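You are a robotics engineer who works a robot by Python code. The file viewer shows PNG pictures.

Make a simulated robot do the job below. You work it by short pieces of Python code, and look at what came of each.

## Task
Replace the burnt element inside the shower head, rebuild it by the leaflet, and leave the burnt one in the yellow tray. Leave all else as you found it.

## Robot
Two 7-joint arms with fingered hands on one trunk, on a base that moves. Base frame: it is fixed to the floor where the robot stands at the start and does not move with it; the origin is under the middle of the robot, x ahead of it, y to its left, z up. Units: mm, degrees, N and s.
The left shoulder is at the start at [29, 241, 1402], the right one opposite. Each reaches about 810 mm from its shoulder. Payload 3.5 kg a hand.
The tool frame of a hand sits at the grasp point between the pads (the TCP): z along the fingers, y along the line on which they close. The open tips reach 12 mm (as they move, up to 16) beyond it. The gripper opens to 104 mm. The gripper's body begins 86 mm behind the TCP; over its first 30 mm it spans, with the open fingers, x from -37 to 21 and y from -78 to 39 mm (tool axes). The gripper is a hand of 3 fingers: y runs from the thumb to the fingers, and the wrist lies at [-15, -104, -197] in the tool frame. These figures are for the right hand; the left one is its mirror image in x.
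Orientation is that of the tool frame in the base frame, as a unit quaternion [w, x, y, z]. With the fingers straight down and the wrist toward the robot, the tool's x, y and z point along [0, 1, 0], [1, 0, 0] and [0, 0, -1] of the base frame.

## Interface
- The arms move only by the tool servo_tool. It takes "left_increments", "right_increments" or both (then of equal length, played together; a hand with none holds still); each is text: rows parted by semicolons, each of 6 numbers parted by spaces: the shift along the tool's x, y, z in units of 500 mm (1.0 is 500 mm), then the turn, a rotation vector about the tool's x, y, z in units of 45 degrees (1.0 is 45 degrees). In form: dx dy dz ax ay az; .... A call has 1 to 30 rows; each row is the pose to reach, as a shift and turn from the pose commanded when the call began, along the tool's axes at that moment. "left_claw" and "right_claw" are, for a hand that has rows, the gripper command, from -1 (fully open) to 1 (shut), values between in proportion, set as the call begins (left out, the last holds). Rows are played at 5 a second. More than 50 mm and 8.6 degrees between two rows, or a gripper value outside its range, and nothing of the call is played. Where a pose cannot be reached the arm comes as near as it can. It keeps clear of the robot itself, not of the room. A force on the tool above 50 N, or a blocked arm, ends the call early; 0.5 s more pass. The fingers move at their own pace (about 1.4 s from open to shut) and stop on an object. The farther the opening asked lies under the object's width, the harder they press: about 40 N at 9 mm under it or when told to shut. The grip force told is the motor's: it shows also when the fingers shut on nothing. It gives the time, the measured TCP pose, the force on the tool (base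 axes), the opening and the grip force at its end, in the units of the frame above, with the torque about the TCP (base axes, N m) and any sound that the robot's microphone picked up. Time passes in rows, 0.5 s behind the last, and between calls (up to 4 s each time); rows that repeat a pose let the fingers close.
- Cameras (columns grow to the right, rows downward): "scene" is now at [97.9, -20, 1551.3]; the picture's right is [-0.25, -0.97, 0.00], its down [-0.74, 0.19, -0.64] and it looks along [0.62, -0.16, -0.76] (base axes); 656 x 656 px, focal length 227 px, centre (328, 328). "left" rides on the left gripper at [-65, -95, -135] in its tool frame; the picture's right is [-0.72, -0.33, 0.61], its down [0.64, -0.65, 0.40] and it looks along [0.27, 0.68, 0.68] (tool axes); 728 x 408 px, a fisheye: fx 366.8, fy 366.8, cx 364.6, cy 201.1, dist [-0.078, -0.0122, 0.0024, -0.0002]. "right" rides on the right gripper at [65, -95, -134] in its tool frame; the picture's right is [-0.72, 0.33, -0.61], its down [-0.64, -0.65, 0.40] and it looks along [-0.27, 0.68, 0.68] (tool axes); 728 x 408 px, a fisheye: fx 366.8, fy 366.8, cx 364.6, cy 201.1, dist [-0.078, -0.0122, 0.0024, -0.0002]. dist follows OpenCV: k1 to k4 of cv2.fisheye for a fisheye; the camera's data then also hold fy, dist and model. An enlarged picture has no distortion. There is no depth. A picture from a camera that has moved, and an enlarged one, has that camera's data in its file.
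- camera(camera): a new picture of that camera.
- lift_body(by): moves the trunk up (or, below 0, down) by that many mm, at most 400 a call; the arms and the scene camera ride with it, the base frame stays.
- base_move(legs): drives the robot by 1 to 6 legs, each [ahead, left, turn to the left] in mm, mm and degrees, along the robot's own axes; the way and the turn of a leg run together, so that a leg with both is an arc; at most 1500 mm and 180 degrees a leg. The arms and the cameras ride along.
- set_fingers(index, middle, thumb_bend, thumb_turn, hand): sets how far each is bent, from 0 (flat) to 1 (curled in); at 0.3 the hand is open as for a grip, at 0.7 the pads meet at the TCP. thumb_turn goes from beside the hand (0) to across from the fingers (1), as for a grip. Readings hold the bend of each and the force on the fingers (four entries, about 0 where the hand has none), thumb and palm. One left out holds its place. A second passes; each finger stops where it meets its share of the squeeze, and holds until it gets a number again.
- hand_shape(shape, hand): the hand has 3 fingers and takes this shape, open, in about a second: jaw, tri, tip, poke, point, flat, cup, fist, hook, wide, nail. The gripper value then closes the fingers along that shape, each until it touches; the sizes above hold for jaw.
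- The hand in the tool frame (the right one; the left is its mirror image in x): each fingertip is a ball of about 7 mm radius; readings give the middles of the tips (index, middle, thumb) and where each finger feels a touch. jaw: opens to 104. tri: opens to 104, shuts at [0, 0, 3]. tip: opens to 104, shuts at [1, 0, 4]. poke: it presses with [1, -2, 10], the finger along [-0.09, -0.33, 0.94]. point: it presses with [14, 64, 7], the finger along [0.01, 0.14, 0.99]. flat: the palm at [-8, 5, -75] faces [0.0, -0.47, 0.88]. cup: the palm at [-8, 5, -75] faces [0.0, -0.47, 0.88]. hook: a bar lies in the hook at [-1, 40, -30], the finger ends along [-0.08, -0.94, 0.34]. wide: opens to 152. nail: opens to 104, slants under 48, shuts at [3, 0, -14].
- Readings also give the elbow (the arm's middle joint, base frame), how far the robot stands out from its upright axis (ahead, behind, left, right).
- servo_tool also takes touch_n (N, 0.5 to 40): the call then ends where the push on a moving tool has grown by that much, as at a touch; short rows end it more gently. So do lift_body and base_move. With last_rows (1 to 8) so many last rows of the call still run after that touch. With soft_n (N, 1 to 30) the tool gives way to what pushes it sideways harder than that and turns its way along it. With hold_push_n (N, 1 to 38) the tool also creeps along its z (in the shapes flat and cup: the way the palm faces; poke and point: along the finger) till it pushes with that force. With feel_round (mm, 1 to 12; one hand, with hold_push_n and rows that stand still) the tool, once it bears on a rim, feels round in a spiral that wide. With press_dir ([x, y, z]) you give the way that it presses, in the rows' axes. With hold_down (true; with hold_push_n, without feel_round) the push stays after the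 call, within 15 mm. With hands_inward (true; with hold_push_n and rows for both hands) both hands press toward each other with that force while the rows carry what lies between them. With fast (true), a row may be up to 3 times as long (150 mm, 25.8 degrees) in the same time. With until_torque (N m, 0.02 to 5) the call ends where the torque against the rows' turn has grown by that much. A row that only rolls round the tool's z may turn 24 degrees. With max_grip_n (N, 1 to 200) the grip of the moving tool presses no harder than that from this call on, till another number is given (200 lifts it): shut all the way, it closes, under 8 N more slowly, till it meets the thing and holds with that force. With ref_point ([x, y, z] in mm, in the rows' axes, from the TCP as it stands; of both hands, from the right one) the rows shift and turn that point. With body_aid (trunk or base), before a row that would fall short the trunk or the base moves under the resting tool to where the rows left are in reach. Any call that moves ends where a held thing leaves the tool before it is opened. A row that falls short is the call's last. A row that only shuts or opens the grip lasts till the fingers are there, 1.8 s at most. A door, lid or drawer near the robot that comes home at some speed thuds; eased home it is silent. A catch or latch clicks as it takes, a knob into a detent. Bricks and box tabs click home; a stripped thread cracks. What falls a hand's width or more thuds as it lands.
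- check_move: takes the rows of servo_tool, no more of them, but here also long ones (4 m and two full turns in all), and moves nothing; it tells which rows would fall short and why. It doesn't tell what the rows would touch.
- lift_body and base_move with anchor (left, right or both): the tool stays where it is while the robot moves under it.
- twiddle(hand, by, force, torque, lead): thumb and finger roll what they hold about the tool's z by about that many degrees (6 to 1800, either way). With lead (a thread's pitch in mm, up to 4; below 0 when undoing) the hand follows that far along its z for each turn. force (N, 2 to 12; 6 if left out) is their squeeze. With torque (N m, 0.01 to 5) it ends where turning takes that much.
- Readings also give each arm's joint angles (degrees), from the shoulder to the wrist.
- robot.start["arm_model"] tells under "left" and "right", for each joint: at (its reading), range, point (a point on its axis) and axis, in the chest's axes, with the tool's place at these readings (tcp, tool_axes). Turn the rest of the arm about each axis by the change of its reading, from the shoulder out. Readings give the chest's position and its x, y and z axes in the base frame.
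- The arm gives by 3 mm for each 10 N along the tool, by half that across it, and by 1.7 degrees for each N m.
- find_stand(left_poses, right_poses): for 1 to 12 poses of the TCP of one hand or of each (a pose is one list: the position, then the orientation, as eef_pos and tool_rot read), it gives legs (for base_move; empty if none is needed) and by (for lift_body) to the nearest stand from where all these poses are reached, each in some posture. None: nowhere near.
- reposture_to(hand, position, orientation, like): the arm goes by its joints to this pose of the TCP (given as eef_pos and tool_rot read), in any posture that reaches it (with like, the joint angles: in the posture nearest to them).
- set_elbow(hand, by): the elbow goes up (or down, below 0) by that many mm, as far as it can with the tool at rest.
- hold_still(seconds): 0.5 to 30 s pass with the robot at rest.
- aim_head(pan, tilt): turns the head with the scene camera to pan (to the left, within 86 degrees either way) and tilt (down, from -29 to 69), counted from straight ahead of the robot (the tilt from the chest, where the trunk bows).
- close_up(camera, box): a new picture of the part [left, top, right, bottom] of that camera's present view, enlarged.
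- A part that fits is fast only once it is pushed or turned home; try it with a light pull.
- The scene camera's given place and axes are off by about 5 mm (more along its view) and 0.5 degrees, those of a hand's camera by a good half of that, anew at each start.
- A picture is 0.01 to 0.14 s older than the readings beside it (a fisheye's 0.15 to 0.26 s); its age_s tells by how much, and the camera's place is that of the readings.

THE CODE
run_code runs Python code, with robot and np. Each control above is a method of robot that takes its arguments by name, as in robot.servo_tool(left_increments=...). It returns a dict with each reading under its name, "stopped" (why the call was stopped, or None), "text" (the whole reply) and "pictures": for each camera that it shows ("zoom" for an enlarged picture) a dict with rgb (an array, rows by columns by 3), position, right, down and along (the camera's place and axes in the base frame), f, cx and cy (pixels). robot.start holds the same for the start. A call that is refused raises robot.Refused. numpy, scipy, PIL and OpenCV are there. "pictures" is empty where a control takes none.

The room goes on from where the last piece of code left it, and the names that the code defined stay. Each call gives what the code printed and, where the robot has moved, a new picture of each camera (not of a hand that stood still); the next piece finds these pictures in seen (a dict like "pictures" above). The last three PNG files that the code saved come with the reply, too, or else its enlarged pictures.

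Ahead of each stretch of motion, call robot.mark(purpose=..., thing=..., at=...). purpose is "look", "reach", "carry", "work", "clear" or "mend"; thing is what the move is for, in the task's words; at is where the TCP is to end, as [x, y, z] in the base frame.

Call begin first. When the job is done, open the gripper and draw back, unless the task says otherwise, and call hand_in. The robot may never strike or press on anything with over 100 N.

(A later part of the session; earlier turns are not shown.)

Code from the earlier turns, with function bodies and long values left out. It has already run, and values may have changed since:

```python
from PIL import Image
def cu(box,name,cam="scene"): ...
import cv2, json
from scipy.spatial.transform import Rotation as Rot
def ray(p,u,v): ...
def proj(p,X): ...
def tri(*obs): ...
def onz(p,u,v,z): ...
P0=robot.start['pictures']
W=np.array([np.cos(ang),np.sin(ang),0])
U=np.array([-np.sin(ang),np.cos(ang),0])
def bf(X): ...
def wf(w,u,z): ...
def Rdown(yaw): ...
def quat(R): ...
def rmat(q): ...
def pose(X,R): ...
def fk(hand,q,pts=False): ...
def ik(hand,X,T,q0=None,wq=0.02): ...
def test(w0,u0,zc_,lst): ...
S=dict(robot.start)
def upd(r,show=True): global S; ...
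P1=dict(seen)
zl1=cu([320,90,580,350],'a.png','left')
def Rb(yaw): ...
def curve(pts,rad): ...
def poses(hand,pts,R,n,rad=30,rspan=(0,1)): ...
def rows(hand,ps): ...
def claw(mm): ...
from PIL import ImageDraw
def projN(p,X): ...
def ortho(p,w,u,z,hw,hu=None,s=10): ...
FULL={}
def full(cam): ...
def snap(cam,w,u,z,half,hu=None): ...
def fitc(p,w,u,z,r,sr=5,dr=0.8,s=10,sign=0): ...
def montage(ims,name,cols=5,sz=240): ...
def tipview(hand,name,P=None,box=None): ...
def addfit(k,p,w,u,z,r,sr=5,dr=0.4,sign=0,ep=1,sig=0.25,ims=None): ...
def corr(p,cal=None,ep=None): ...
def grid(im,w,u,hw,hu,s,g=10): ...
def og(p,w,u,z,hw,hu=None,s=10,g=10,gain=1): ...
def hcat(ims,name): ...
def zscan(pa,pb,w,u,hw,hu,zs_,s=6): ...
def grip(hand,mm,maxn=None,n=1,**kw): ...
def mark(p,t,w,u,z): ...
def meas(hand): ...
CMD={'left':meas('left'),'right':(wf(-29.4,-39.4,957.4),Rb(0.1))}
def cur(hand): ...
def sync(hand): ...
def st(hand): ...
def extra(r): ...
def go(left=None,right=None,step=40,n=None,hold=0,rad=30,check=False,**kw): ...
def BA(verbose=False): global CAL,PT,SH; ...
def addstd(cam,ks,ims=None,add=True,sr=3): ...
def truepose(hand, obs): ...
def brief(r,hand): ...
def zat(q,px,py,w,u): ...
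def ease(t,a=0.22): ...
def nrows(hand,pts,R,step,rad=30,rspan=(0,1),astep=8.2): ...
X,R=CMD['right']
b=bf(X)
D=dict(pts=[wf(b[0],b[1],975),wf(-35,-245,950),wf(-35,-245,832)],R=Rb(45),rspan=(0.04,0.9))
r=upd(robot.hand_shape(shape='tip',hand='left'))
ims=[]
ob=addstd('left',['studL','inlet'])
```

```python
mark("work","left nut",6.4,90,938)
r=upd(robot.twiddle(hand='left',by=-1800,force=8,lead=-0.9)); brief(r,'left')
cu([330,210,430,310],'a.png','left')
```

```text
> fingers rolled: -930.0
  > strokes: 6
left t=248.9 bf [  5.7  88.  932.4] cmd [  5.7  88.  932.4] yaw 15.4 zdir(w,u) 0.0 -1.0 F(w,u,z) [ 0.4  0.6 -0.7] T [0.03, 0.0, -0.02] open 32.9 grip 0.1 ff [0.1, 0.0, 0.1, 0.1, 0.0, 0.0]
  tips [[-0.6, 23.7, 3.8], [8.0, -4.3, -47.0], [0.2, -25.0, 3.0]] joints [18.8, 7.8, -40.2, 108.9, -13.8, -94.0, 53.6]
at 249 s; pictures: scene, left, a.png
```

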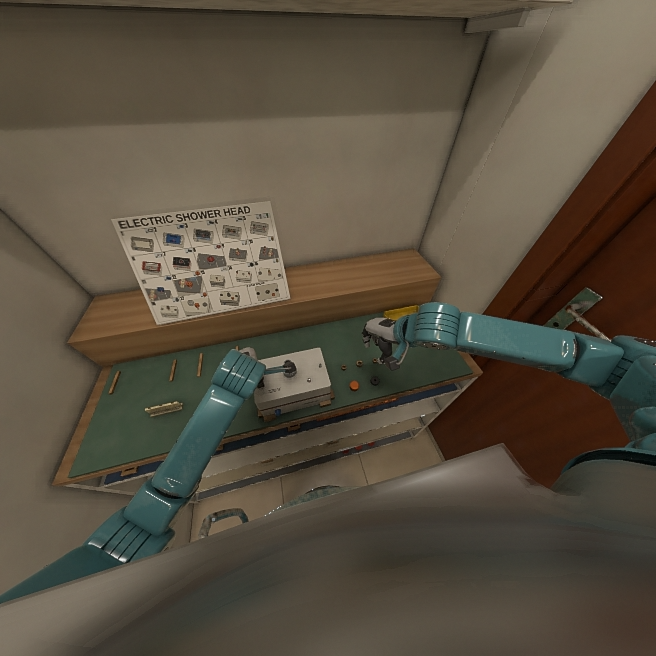

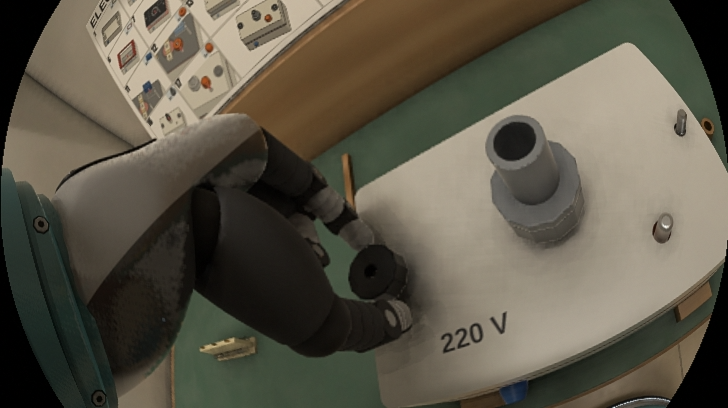

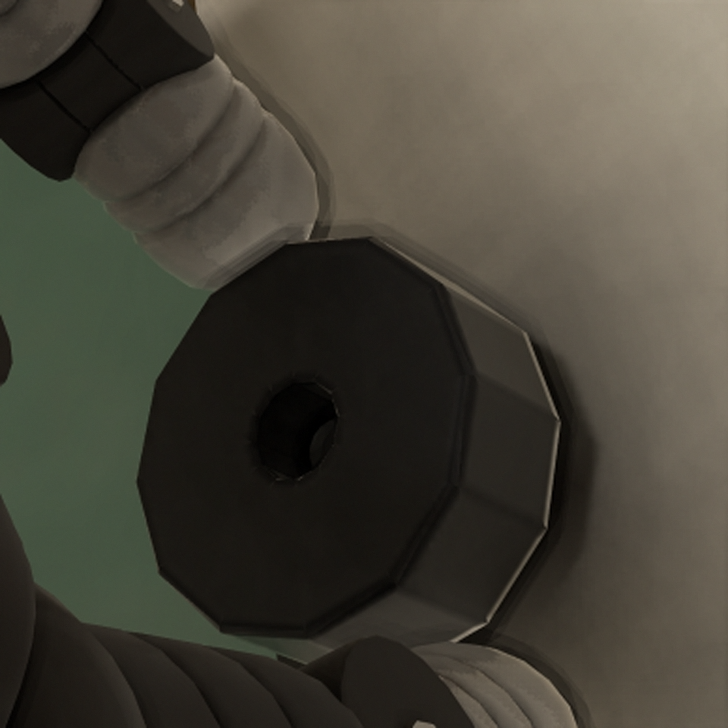

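```python
ims=[]; ob=addstd('left',['inlet','studR'],ims,add=False); montage(ims,'b.png',8,140); Xt,Rt=truepose('left',ob)
d=bf(Xt)[:2]-PT['studL'][:2]; print(d)
if np.linalg.norm(d)>1.5:
    X,R=CMD['left']; go(left=dict(pts=[X-d[0]*W-d[1]*U+[0,0,-1]],R=Rb(15)),n=2)
r=upd(robot.twiddle(hand='left',by=-1080,force=8,lead=-0.9)); brief(r,'left')
cu([330,210,430,310],'a.png','left')
```

```text
left inlet [-0.8  0.3  0. ] 7.46
  left studR [-2.5 -2.7  0. ] 1.99
  true [  9.2  88.  928.5] cmd [  5.7  88.  932.4] read [  5.7  88.  932.4] drot [ 0.1 -0.1  0.4] cost 10.5
[ 2.7 -2. ]
left t=249.7 bf [  3.6  89.7 930.5] cmd [  3.   90.  931.4] yaw 15.0 zdir(w,u) -0.1 -0.1 F(w,u,z) [-0.6 -0.   0.1] T [-0.03, -0.03, -0.01] open 32.9 grip 0.0 ff [0.0, 0.0, 0.1, 0.0, 0.0, 0.1]
STOPPED: it has come off its thread and is still held
  > left_touch: [[-0.2, 12.2, 3.7], -, [0.1, -15.0, 3.5]]
  > fingers rolled: -560.0
  > strokes: 4
  > stopped: it has come off its thread and is still held
left t=295.1 bf [  6.7  89.3 939. ] cmd [  6.7  89.3 939. ] yaw 36.1 zdir(w,u) 0.4 -0.7 F(w,u,z) [-0.3  0.3 -0.4] T [0.03, 0.02, -0.01] open 22.5 grip 7.3 ff [7.4, 0.0, 0.0, 0.0, 7.4, 0.0]
  tips [[-0.5, 17.0, 3.8], [8.3, -2.2, -58.8], [-1.6, -20.6, 2.6]] joints [19.4, -1.5, -38.3, 102.8, -27.1, -103.6, 65.4]
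at 295 s; pictures: scene, left, b.png, a.png
```

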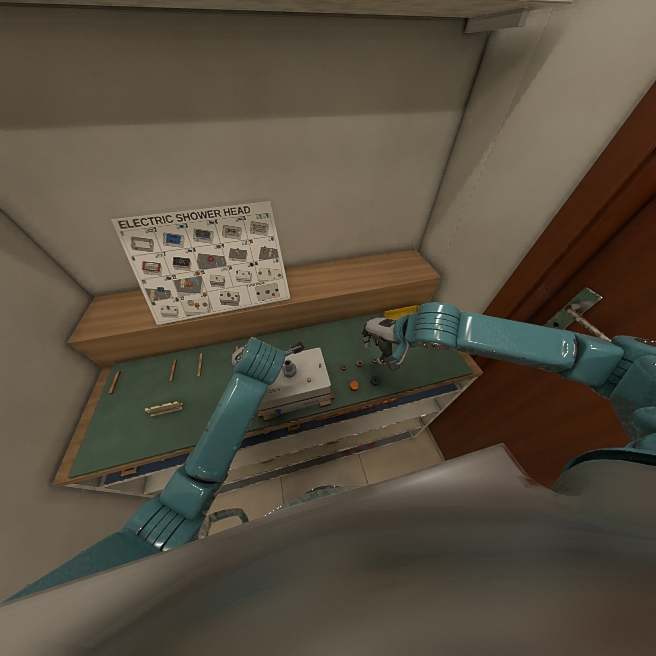

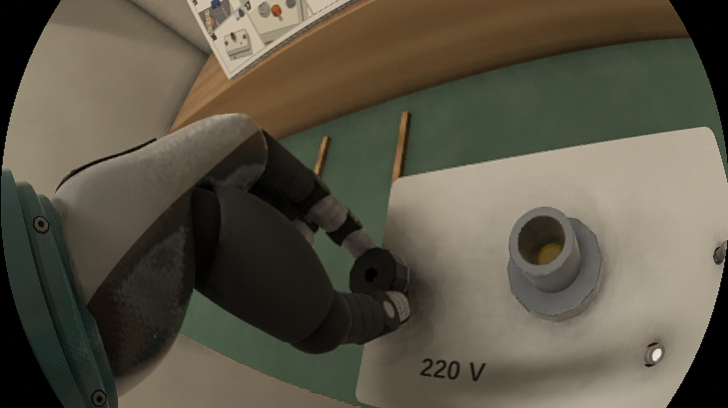

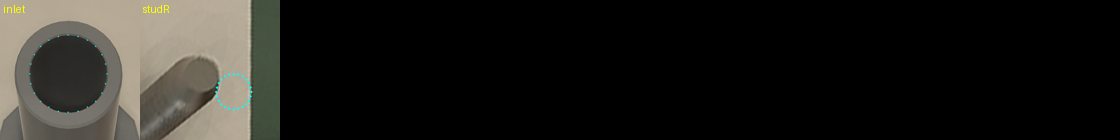

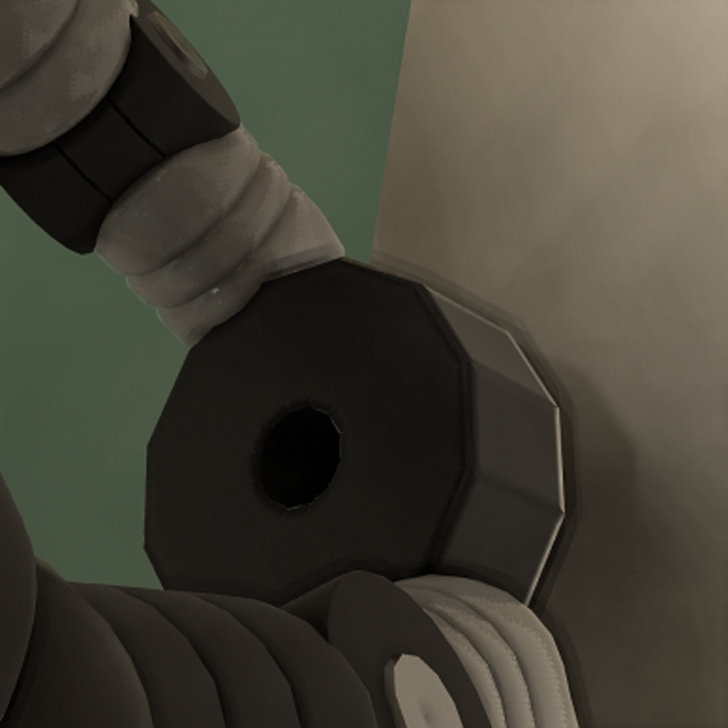

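```python
mark("carry","left nut",-52,290,829)
r=upd(robot.hand_shape(shape='jaw',hand='right')); extra(r)
X,R=CMD['left']; b=bf(X)
go(left=dict(pts=[wf(b[0],b[1],978),wf(-52,290,940),wf(-52,290,834)],R=Rb(-10),rspan=(0.06,0.85)),
   right=dict(pts=[wf(0,-80,1003),wf(5.8,7,1003)],R=Rb(10),mm=56),step=35)
go(left=dict(pts=[wf(-52,290,822)]),n=5,touch_n=2)
ims=[]; ob=addstd('right',['inlet','studL','studR'],ims,add=False); montage(ims,'b.png',8,140); Xt,Rt=truepose('right',ob)
```

```text
> left_touch: [[-0.3, 11.6, 3.8], -, [0.4, -15.1, 2.8]]
  > left_touch: [[-0.5, 13.5, 4.0], -, [0.0, -13.8, 2.6]]
left t=299.1 bf [-51.4 291.  833. ] cmd [-52. 290. 834.] yaw -9.9 zdir(w,u) -0.2 -0.0 F(w,u,z) [-0.5 -0.7  0.6] T [0.03, 0.01, -0.01] open 18.2 grip 39.6 ff [35.0, 0.0, 0.0, 0.0, 35.0, 0.0]
right t=299.1 bf [   4.4    9.6 1002.3] cmd [   5.8    7.  1003. ] yaw 10.3 zdir(w,u) -0.3 0.4 F(w,u,z) [ 0.8 -0.3 -0.2] T [0.0, 0.02, -0.01] open 56.1 grip 0.1 ff [0.0, 0.0, 0.0, 0.0, 0.0, 0.1]
STOPPED: stopped in row 5 (left hand): the force on the tool changed by as much as was asked; the commanded pose now lies on the row's line, as far along as the tool got
  > left_touch: [[0.4, 14.4, 4.0], -, [0.0, -13.1, 1.7]]
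  > stopped in row 5 (left hand): the force on the tool changed by as much as was asked; the commanded pose now lies on the row's line, as far along as the tool got
left t=300.6 bf [-50.9 289.8 827. ] cmd [-52. 290. 827.] yaw -9.9 zdir(w,u) -0.1 -0.1 F(w,u,z) [ 0.  -0.3  1.3] T [0.02, -0.02, 0.0] open 18.2 grip 40.0 ff [35.2, 0.0, 0.0, 0.0, 35.1, 0.0]
  right inlet [0.5 0.1 0. ] 7.56
  right studL [0.1 0.4 0. ] 2.13
  right studR [-1.9  1.3  0. ] 2.0
  true [   4.8    9.3 1002.6] cmd [   5.8    7.  1003. ] read [   4.6    9.5 1002.5] drot [-0.2 -0.1  0.4] cost 9.8
at 301 s; pictures: scene, right, left, b.png
```

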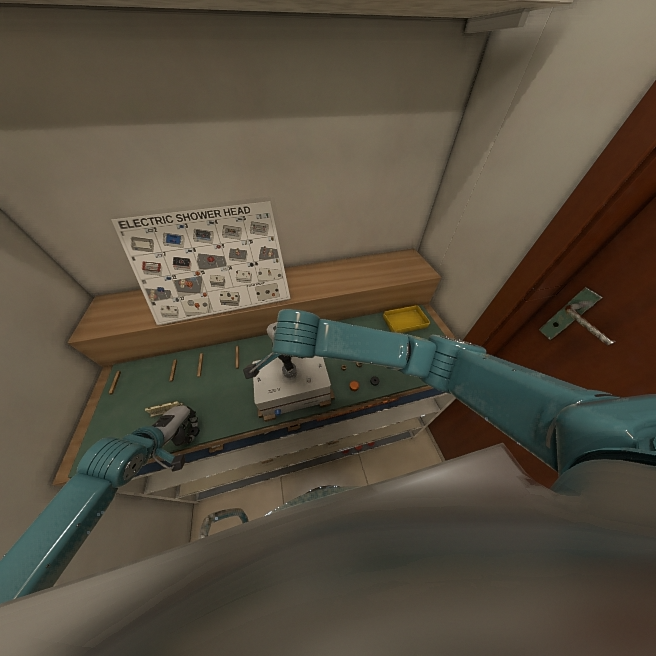

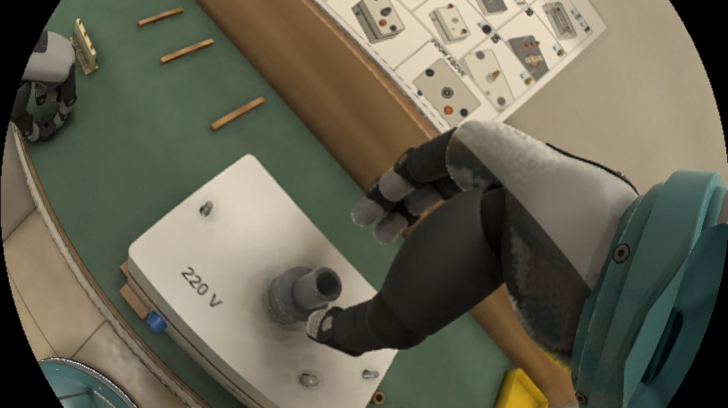

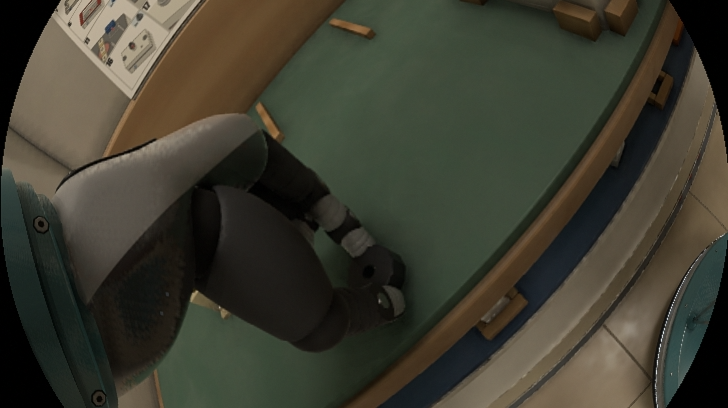

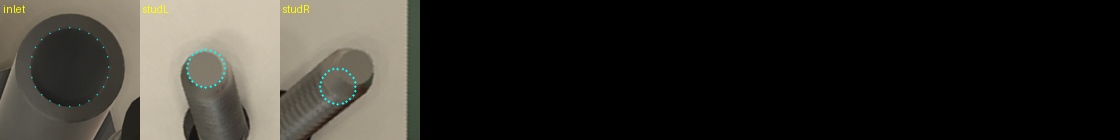

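```python
NUTL_P=CMD['left']
full('right'); full('scene')
pi_=snap('right',5.8,5.5,942,34); ps_=snap('scene',5.8,5.5,942,34)
hcat([og(pi_,5.8,5.5,942,30,s=7,gain=1.5),og(zl1,5.8,5.5,942,30,s=7,gain=1.5),og(zl1,5.8,5.5,922,30,s=7,gain=1.5)],'a.png')
pb=snap('scene',70,-300,812,200); og(pb,70,-300,812,190,260,s=2,g=50,gain=1.4).save('b.png')
pb2=snap('scene',70,330,812,200); og(pb2,70,330,812,190,260,s=2,g=50,gain=1.4).save('c.png')
```

```text
at 301 s; pictures: a.png, b.png, c.png
```

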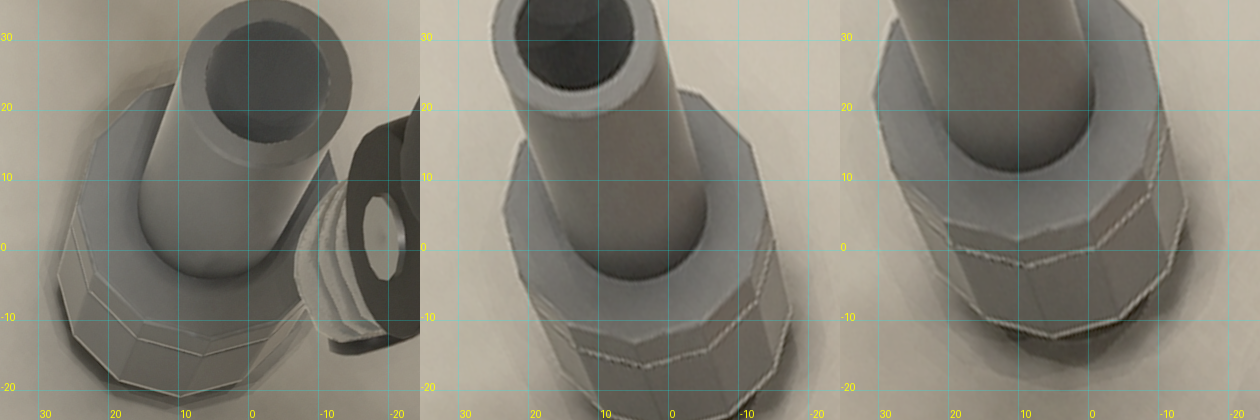

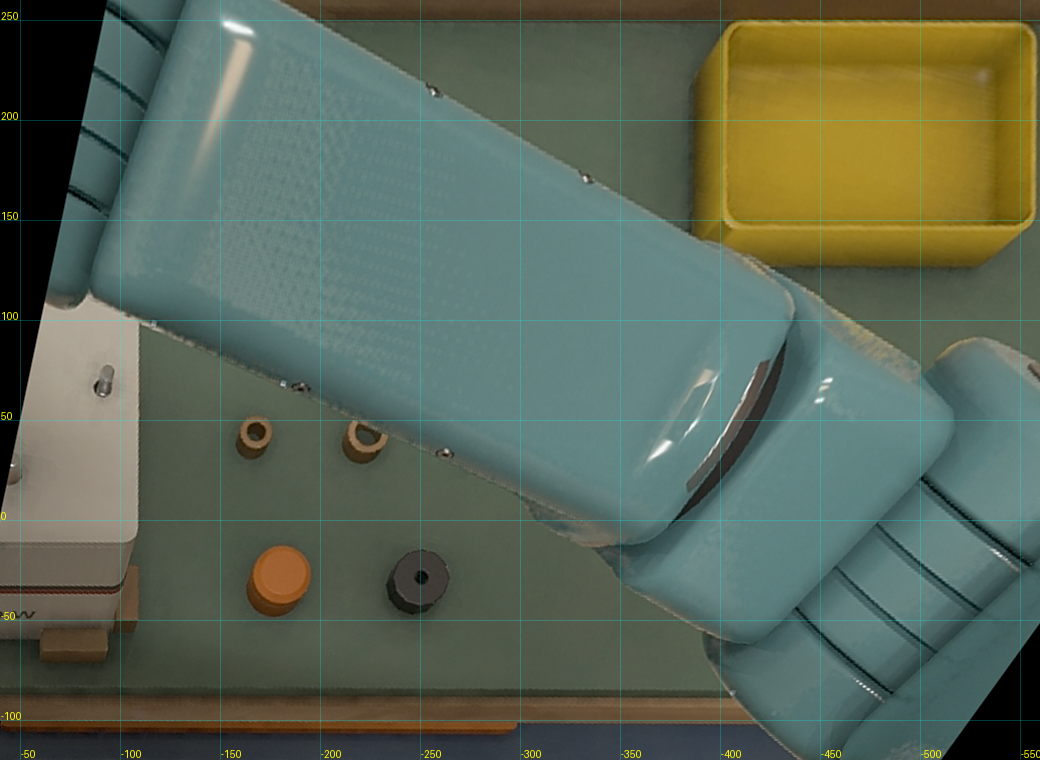

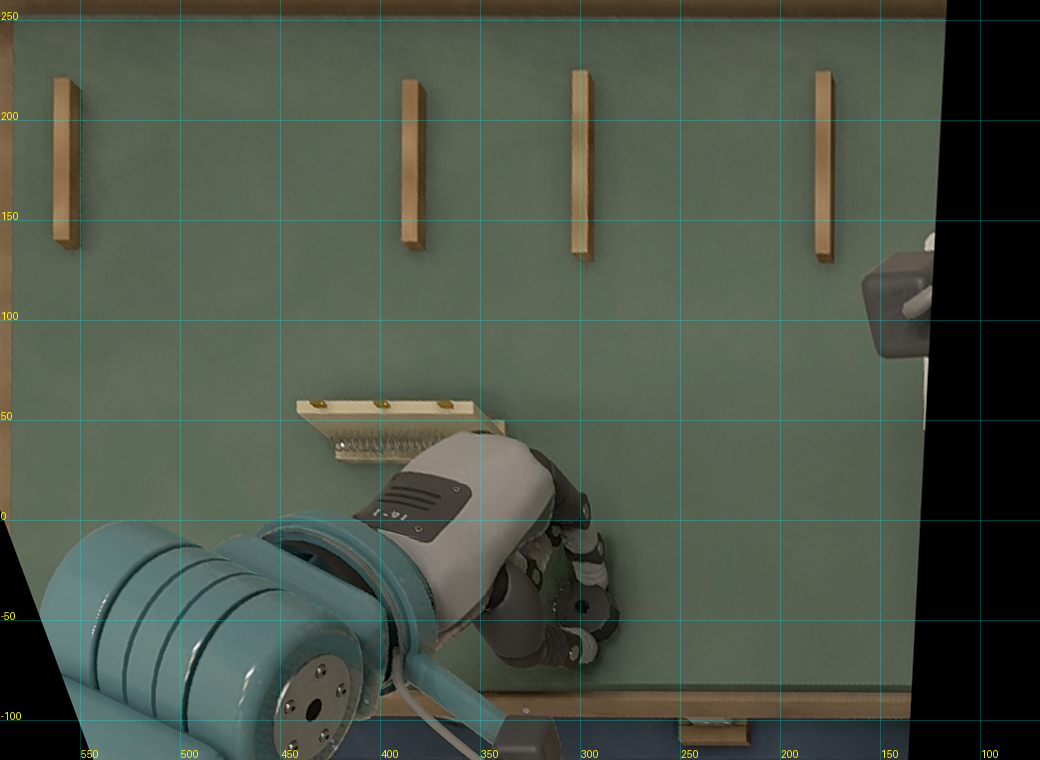

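```python
mark("clear","left nut",-52,290,900)
grip('left',42,maxn=20)
mark("reach","cover",6.2,7.4,935.5)
go(left=dict(pts=[wf(-52,290,900),wf(0,235,965)],R=Rb(-20),rspan=(0.2,1)),right=dict(pts=[wf(7.5,5.0,975),wf(7.5,5.0,935.8)]),step=28)
grip('right',0,25,n=2)
```

```text
left t=302.0 bf [-50.8 289.8 826.8] cmd [-52. 290. 827.] yaw -9.9 zdir(w,u) -0.1 -0.1 F(w,u,z) [0.5 0.8 0.3] T [0.05, -0.01, 0.01] open 42.4 grip 0.1 ff [0.0, 0.0, 0.0, 0.0, 0.1, 0.1]
  tips [[0.6, 29.1, 4.6], [9.1, -3.5, -47.5], [0.1, -29.0, 2.8]]
left t=304.1 bf [  0.3 234.7 965.7] cmd [  0. 235. 965.] yaw -20.1 zdir(w,u) 0.2 0.2 F(w,u,z) [ 0.1 -0.3  0.1] T [0.0, 0.01, 0.01] open 41.8 grip 0.0 ff [0.0, 0.0, 0.0, 0.0, 0.0, 0.0]
right t=304.1 bf [  5.4   6.6 934.9] cmd [  7.5   5.  935.8] yaw 10.3 zdir(w,u) -0.2 0.5 F(w,u,z) [0.6 0.6 0.4] T [-0.02, 0.02, -0.02] open 56.1 grip 0.1 ff [0.1, 0.0, 0.1, 0.1, 0.1, 0.1]
  > right_touch: [[4.0, 16.5, 3.9], [-8.9, 16.8, 4.1], [-0.5, -19.6, 3.5]]
right t=306.0 bf [  5.3   6.7 934.8] cmd [  7.5   5.  935.8] yaw 10.3 zdir(w,u) -0.2 0.5 F(w,u,z) [ 0.6 -0.2  0.1] T [0.01, -0.02, 0.01] open 28.7 grip 24.9 ff [14.9, 9.0, 0.1, 0.0, 23.4, 0.2]
  tips [[6.1, 21.4, 4.0], [-11.3, 21.0, 3.8], [0.4, -23.3, 2.4]]
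at 306 s; pictures: scene, right, left
```

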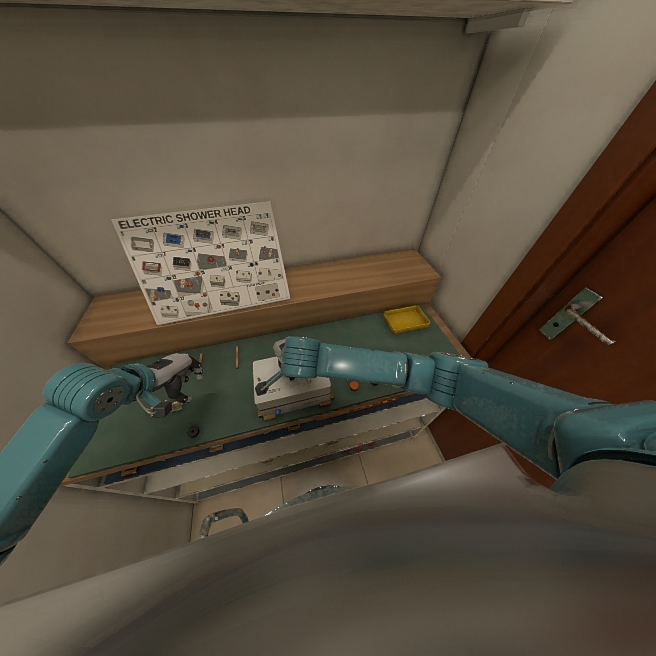

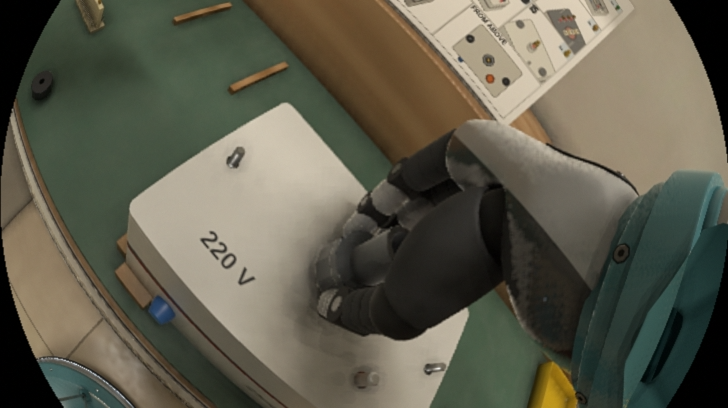

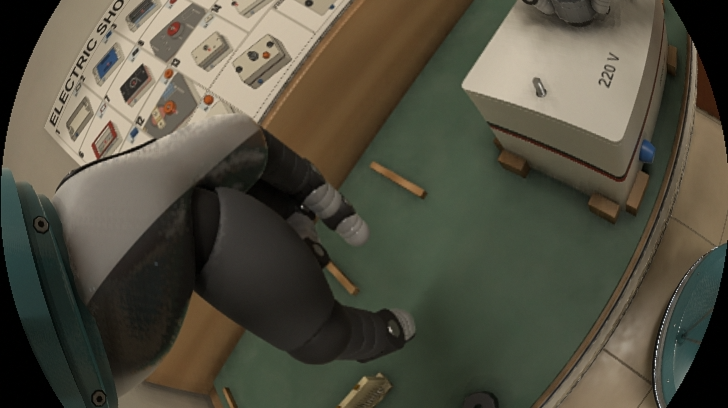

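```python
COVER_G=CMD['right']
full('right'); full('left'); full('scene')
REF={}
for k,(w,u) in dict(L=(6.4,90),R=(4.9,-80.1),S=(-30.5,-40.5)).items(): REF[k]=snap('right',w,u,920,16)
REF['fullR']=FULL['right']; REF['pose']=meas('right'); REF['left']=snap('left',5,90,880,75)
hcat([og(REF[k],w,u,915,14,s=12) for k,(w,u) in dict(L=(6.4,90),R=(4.9,-80.1),S=(-30.5,-40.5)).items()],'a.png')
X,R=CMD['right']; mark("carry","cover",*bf(X+[0,0,75]))
r=go(right=dict(pts=[X+[0,0,20]]),n=6,touch_n=10,hold=2); print(S.get('right_mean force'),S['right_fingertips'])
```

```text
> right_touch: [[3.9, 17.4, 3.8], [-9.3, 17.0, 4.0], [1.5, -20.0, 2.8]]
right t=307.8 bf [  6.3   5.8 956.4] cmd [  7.5   5.  955.8] yaw 10.3 zdir(w,u) -0.2 0.5 F(w,u,z) [ 0.   0.8 -2.4] T [-0.02, 0.03, 0.01] open 27.6 grip 24.9 ff [14.7, 8.8, 0.0, 0.0, 23.0, 0.1]
[0.37, -0.4, -2.6] [[6.1, 21.4, 4.0], [-11.3, 21.0, 3.8], [1.2, -23.3, 2.8]]
at 308 s; pictures: scene, right, a.png
```

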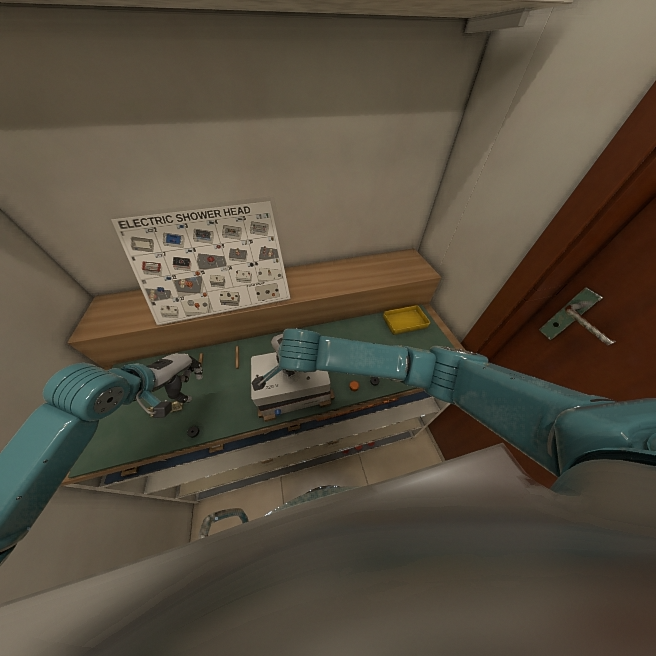

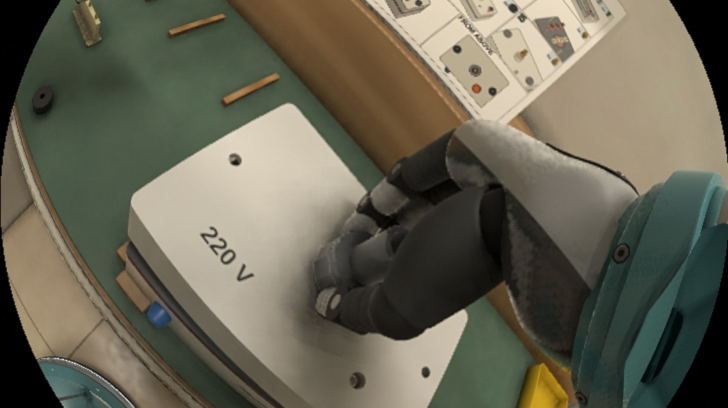

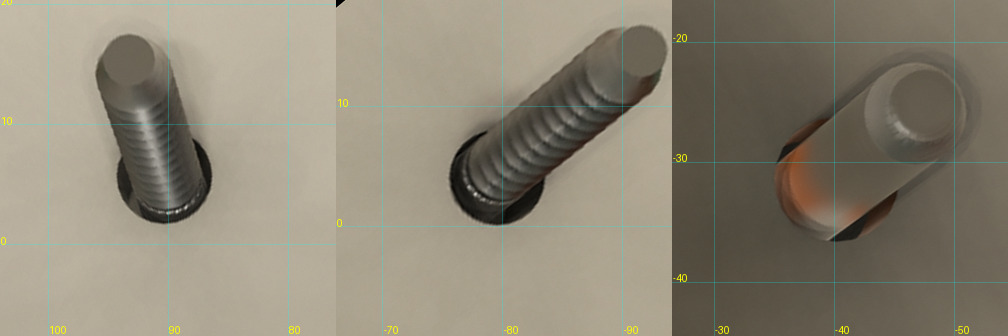

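```python
X,R=CMD['right']; b=bf(X)
mark("carry","cover",146,-243,874)
go(right=dict(pts=[wf(b[0],b[1],1025),wf(146,-243,1015),wf(146,-243,888)]),step=32,rad=28)
go(right=dict(pts=[wf(146,-243,866)]),n=8,touch_n=4)
```

```text
> right_touch: [[4.6, 17.0, 4.2], [-8.7, 17.4, 3.7], [0.9, -18.0, 3.2]]
right t=311.9 bf [ 145.2 -240.   884.7] cmd [ 146. -243.  888.] yaw 10.3 zdir(w,u) -0.2 0.5 F(w,u,z) [ 0.9  1.8 -1.3] T [-0.04, 0.01, -0.02] open 27.2 grip 25.1 ff [14.4, 9.5, 0.0, 0.0, 22.7, 0.1]
STOPPED: stopped in row 6 (right hand): the force on the tool changed by as much as was asked; the commanded pose now lies on the row's line, as far along as the tool got
  > right_touch: [[3.5, 17.1, 3.6], [-8.5, 17.0, 3.9], [0.6, -19.8, 3.5]]
  > stopped in row 6 (right hand): the force on the tool changed by as much as was asked; the commanded pose now lies on the row's line, as far along as the tool got
right t=313.8 bf [ 145.  -240.1  875.1] cmd [ 145.  -240.1  875.1] yaw 10.3 zdir(w,u) -0.2 0.5 F(w,u,z) [-0.2  0.4 -0.6] T [-0.01, -0.01, 0.02] open 27.2 grip 25.0 ff [14.6, 9.7, 0.1, 0.0, 23.1, 0.0]
at 314 s; pictures: scene, right
```

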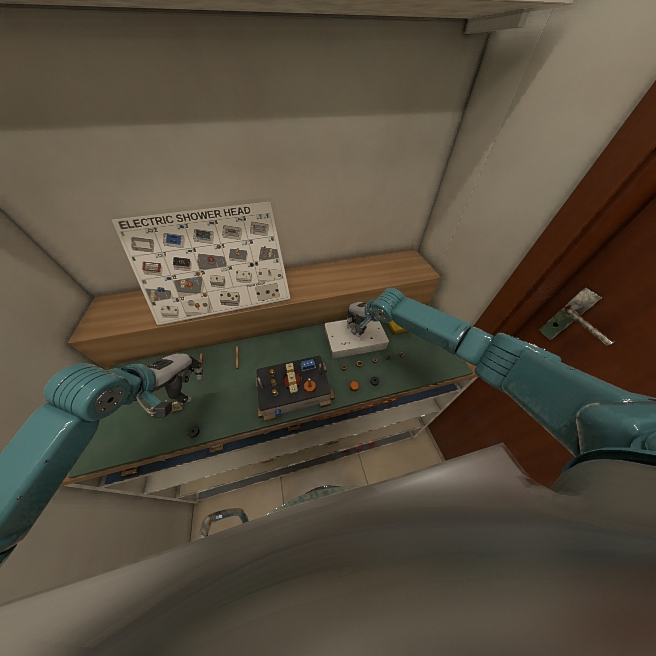

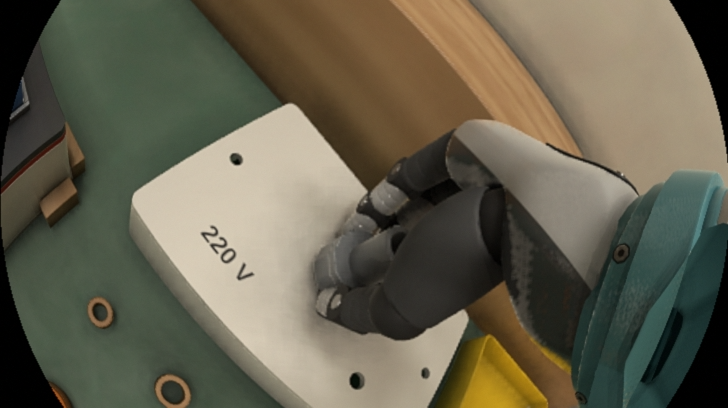

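```python
COVER_P=CMD['right']; COVER_Pm=meas('right')
full('scene'); full('left'); full('right')
ps=snap('scene',5,5,875,80,112); Image.fromarray(ps['rgb']).save('a.png')
pl=snap('left',5,5,875,80,112); Image.fromarray(pl['rgb']).save('b.png')
og(ps,5,5,874,80,115,s=4.5,gain=1.6).save('c.png')
```

```text
at 314 s; pictures: a.png, b.png, c.png
```

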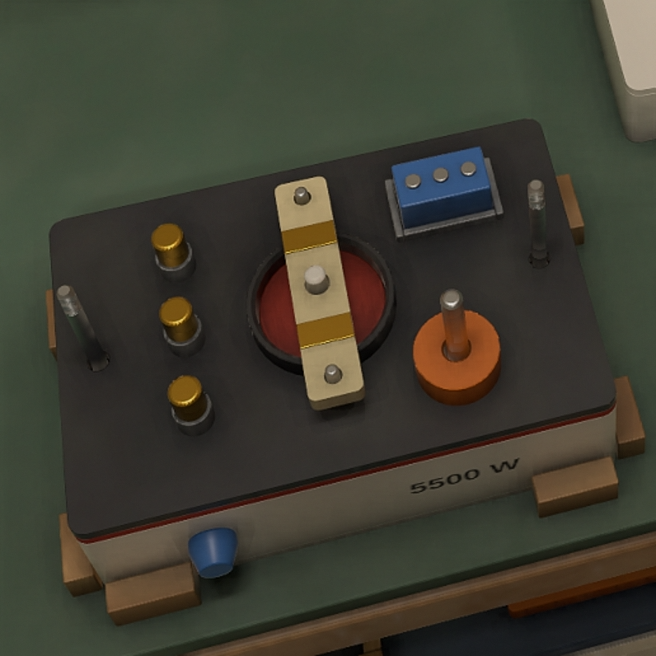

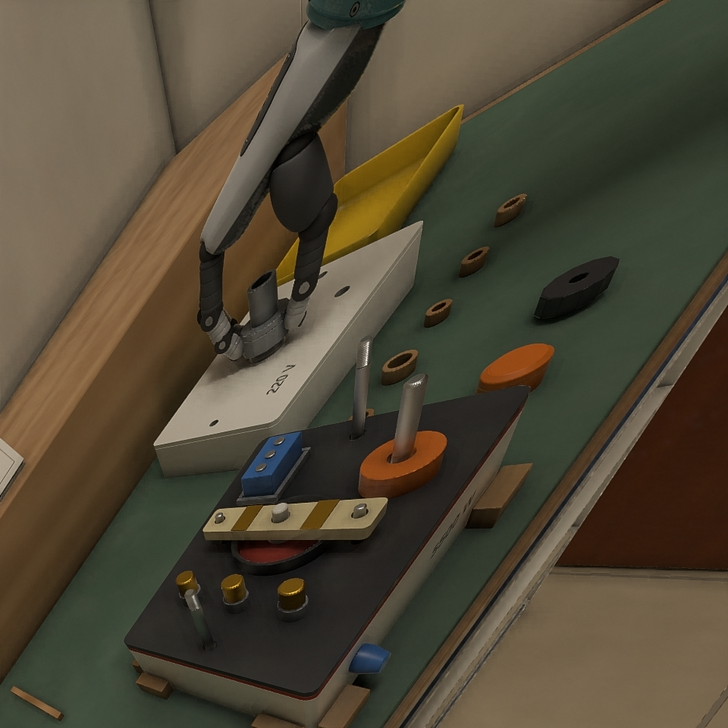

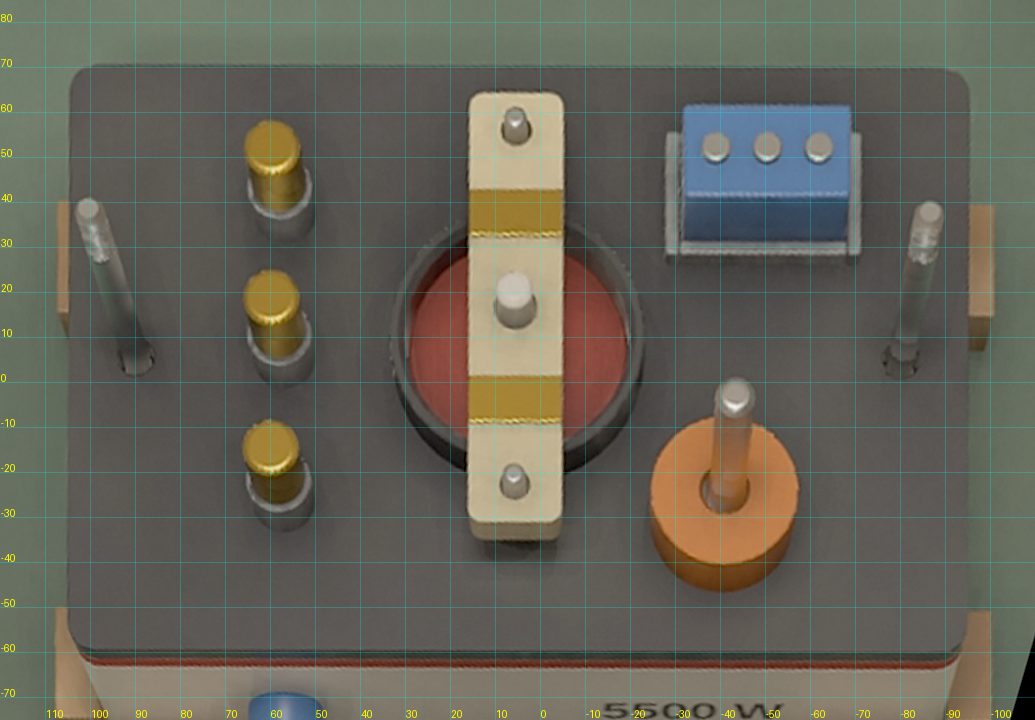

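```python
def vortho(p,o,a,ha,z0,z1,s=12,g=5,gain=1.5):
    # vertical plane through o=(w,u), along direction a=(dw,du)
    ts=-ha+(np.arange(int(2*ha*s))+.5)/s; zs_=z1-(np.arange(int((z1-z0)*s))+.5)/s
    X=wf(o[0],o[1],0)+ts[None,:,None]*(a[0]*W+a[1]*U)+zs_[:,None,None]*np.array([0,0,1.])
    uv=(projN(corr(p),X)-.5).astype(np.float32); im=cv2.remap(p['rgb'],uv[...,0],uv[...,1],cv2.INTER_CUBIC)
    I=Image.fromarray((255*(im/255.)**(1/gain)).astype(np.uint8)); d=ImageDraw.Draw(I,'RGBA')
    for z in np.arange(np.ceil(z0/g)*g,z1,g): y=(z1-z)*s; d.line([0,y,I.size[0],y],fill=(0,255,255,60)); d.text((1,y-10),'%d'%z,fill=(255,255,0))
    for t in np.arange(np.ceil(-ha/g)*g,ha,g): x=(t+ha)*s; d.line([x,0,x,I.size[1]],fill=(0,255,255,40)); d.text((x+1,I.size[1]-12),'%d'%t,fill=(255,255,0))
    return I
a1=snap('left',-45,105,872,22); a2=snap('scene',-59,5,872,22); a3=snap('left',5,20,880,34); a4=snap('scene',5,5,880,40)
hcat([vortho(a1,(-40,105),(-1,0),14,858,884,s=16),vortho(a2,(-59.5,5),(0,-1),14,858,884,s=16)],'a.png')
Image.fromarray((255*(a3['rgb']/255.)**(1/1.6)).astype(np.uint8)).save('b.png')
hcat([og(a3,5.5,5,883,36,s=7,gain=2),og(a4,5.5,5,883,36,s=7,gain=2)],'c.png')
```

```text
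at 314 s; pictures: a.png, b.png, c.png
```

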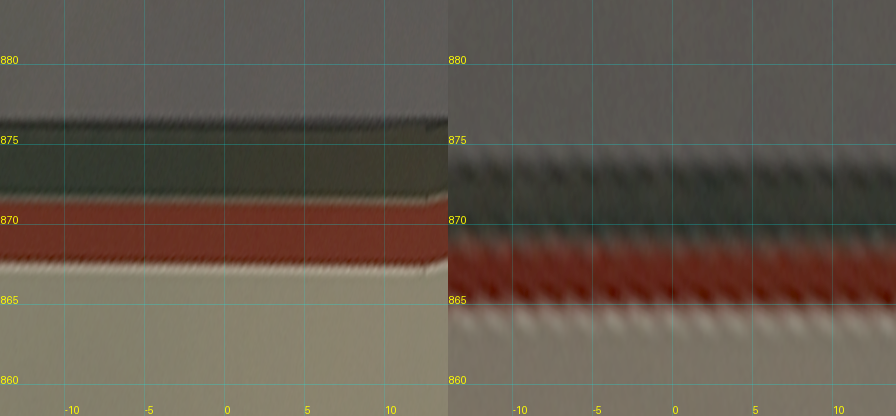

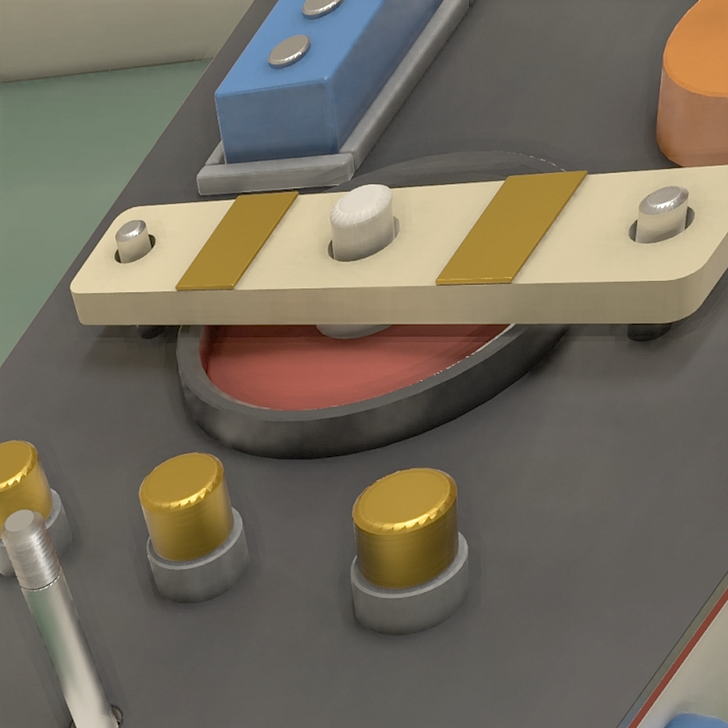

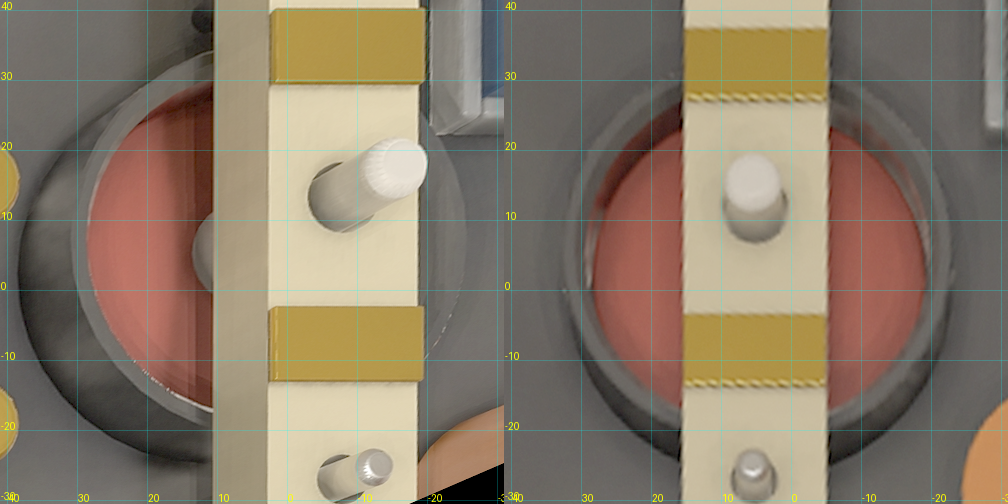

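```python
COVREF={k:snap('right',w,u,855,16) for k,(w,u) in dict(L=(146,-156),R=(144.5,-326),S=(109,-287)).items()}
mark("clear","cover",145,-240,950)
grip('right',56)
r=upd(robot.hand_shape(shape='wide',hand='left')); extra(r)
print(S['left_fingertips'],S['left_gripper_width'])
mark("reach","black plate",5.3,3.5,950)
X,R=CMD['right']; b=bf(X)
go(left=dict(pts=[wf(5.3,3.5,960)],R=Rb(-0.35)),right=dict(pts=[wf(b[0],b[1],950),wf(30,-235,950)],R=Rb(15),rspan=(0.3,1),mm=30),step=30)
print(S['left_fingertips'],S['left_gripper_width'],S['left_joint angles'])
```

```text
right t=315.1 bf [ 145.4 -238.5  874.2] cmd [ 145.  -240.1  875.1] yaw 10.3 zdir(w,u) -0.2 0.5 F(w,u,z) [-0.5 -0.1  0.1] T [-0.02, -0.03, 0.02] open 54.3 grip 0.1 ff [0.0, 0.0, 0.1, 0.0, 0.1, 0.0]
  tips [[6.0, 34.3, 3.5], [-11.1, 35.3, 4.7], [-0.3, -35.9, 2.8]]
[[-6.4, 80.2, -13.1], [11.8, 79.3, -12.3], [0.1, -83.1, -13.2]] 150.6
left t=318.4 bf [  5.4   3.7 959.6] cmd [  5.3   3.5 960. ] yaw -0.4 zdir(w,u) -0.0 0.2 F(w,u,z) [ 0.5 -0.8 -0.1] T [-0.02, -0.02, 0.01] open 151.9 grip 0.1 ff [0.0, 0.0, 0.0, 0.0, 0.1, 0.0]
right t=318.4 bf [  27.7 -234.7  949.9] cmd [  30. -235.  950.] yaw 15.1 zdir(w,u) 0.2 0.3 F(w,u,z) [0.2 0.1 0.2] T [0.0, 0.02, 0.02] open 29.1 grip 0.0 ff [0.0, 0.0, 0.0, 0.1, 0.0, 0.1]
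[[-5.9, 82.9, -13.8], [10.4, 82.1, -15.0], [0.2, -83.5, -15.4]] 151.9 [27.6, 2.5, -49.3, 103.9, -7.8, -93.8, 48.0]
at 318 s; pictures: scene, right, left, 235_zoom.png, 236_zoom.png, 237_zoom.png
```

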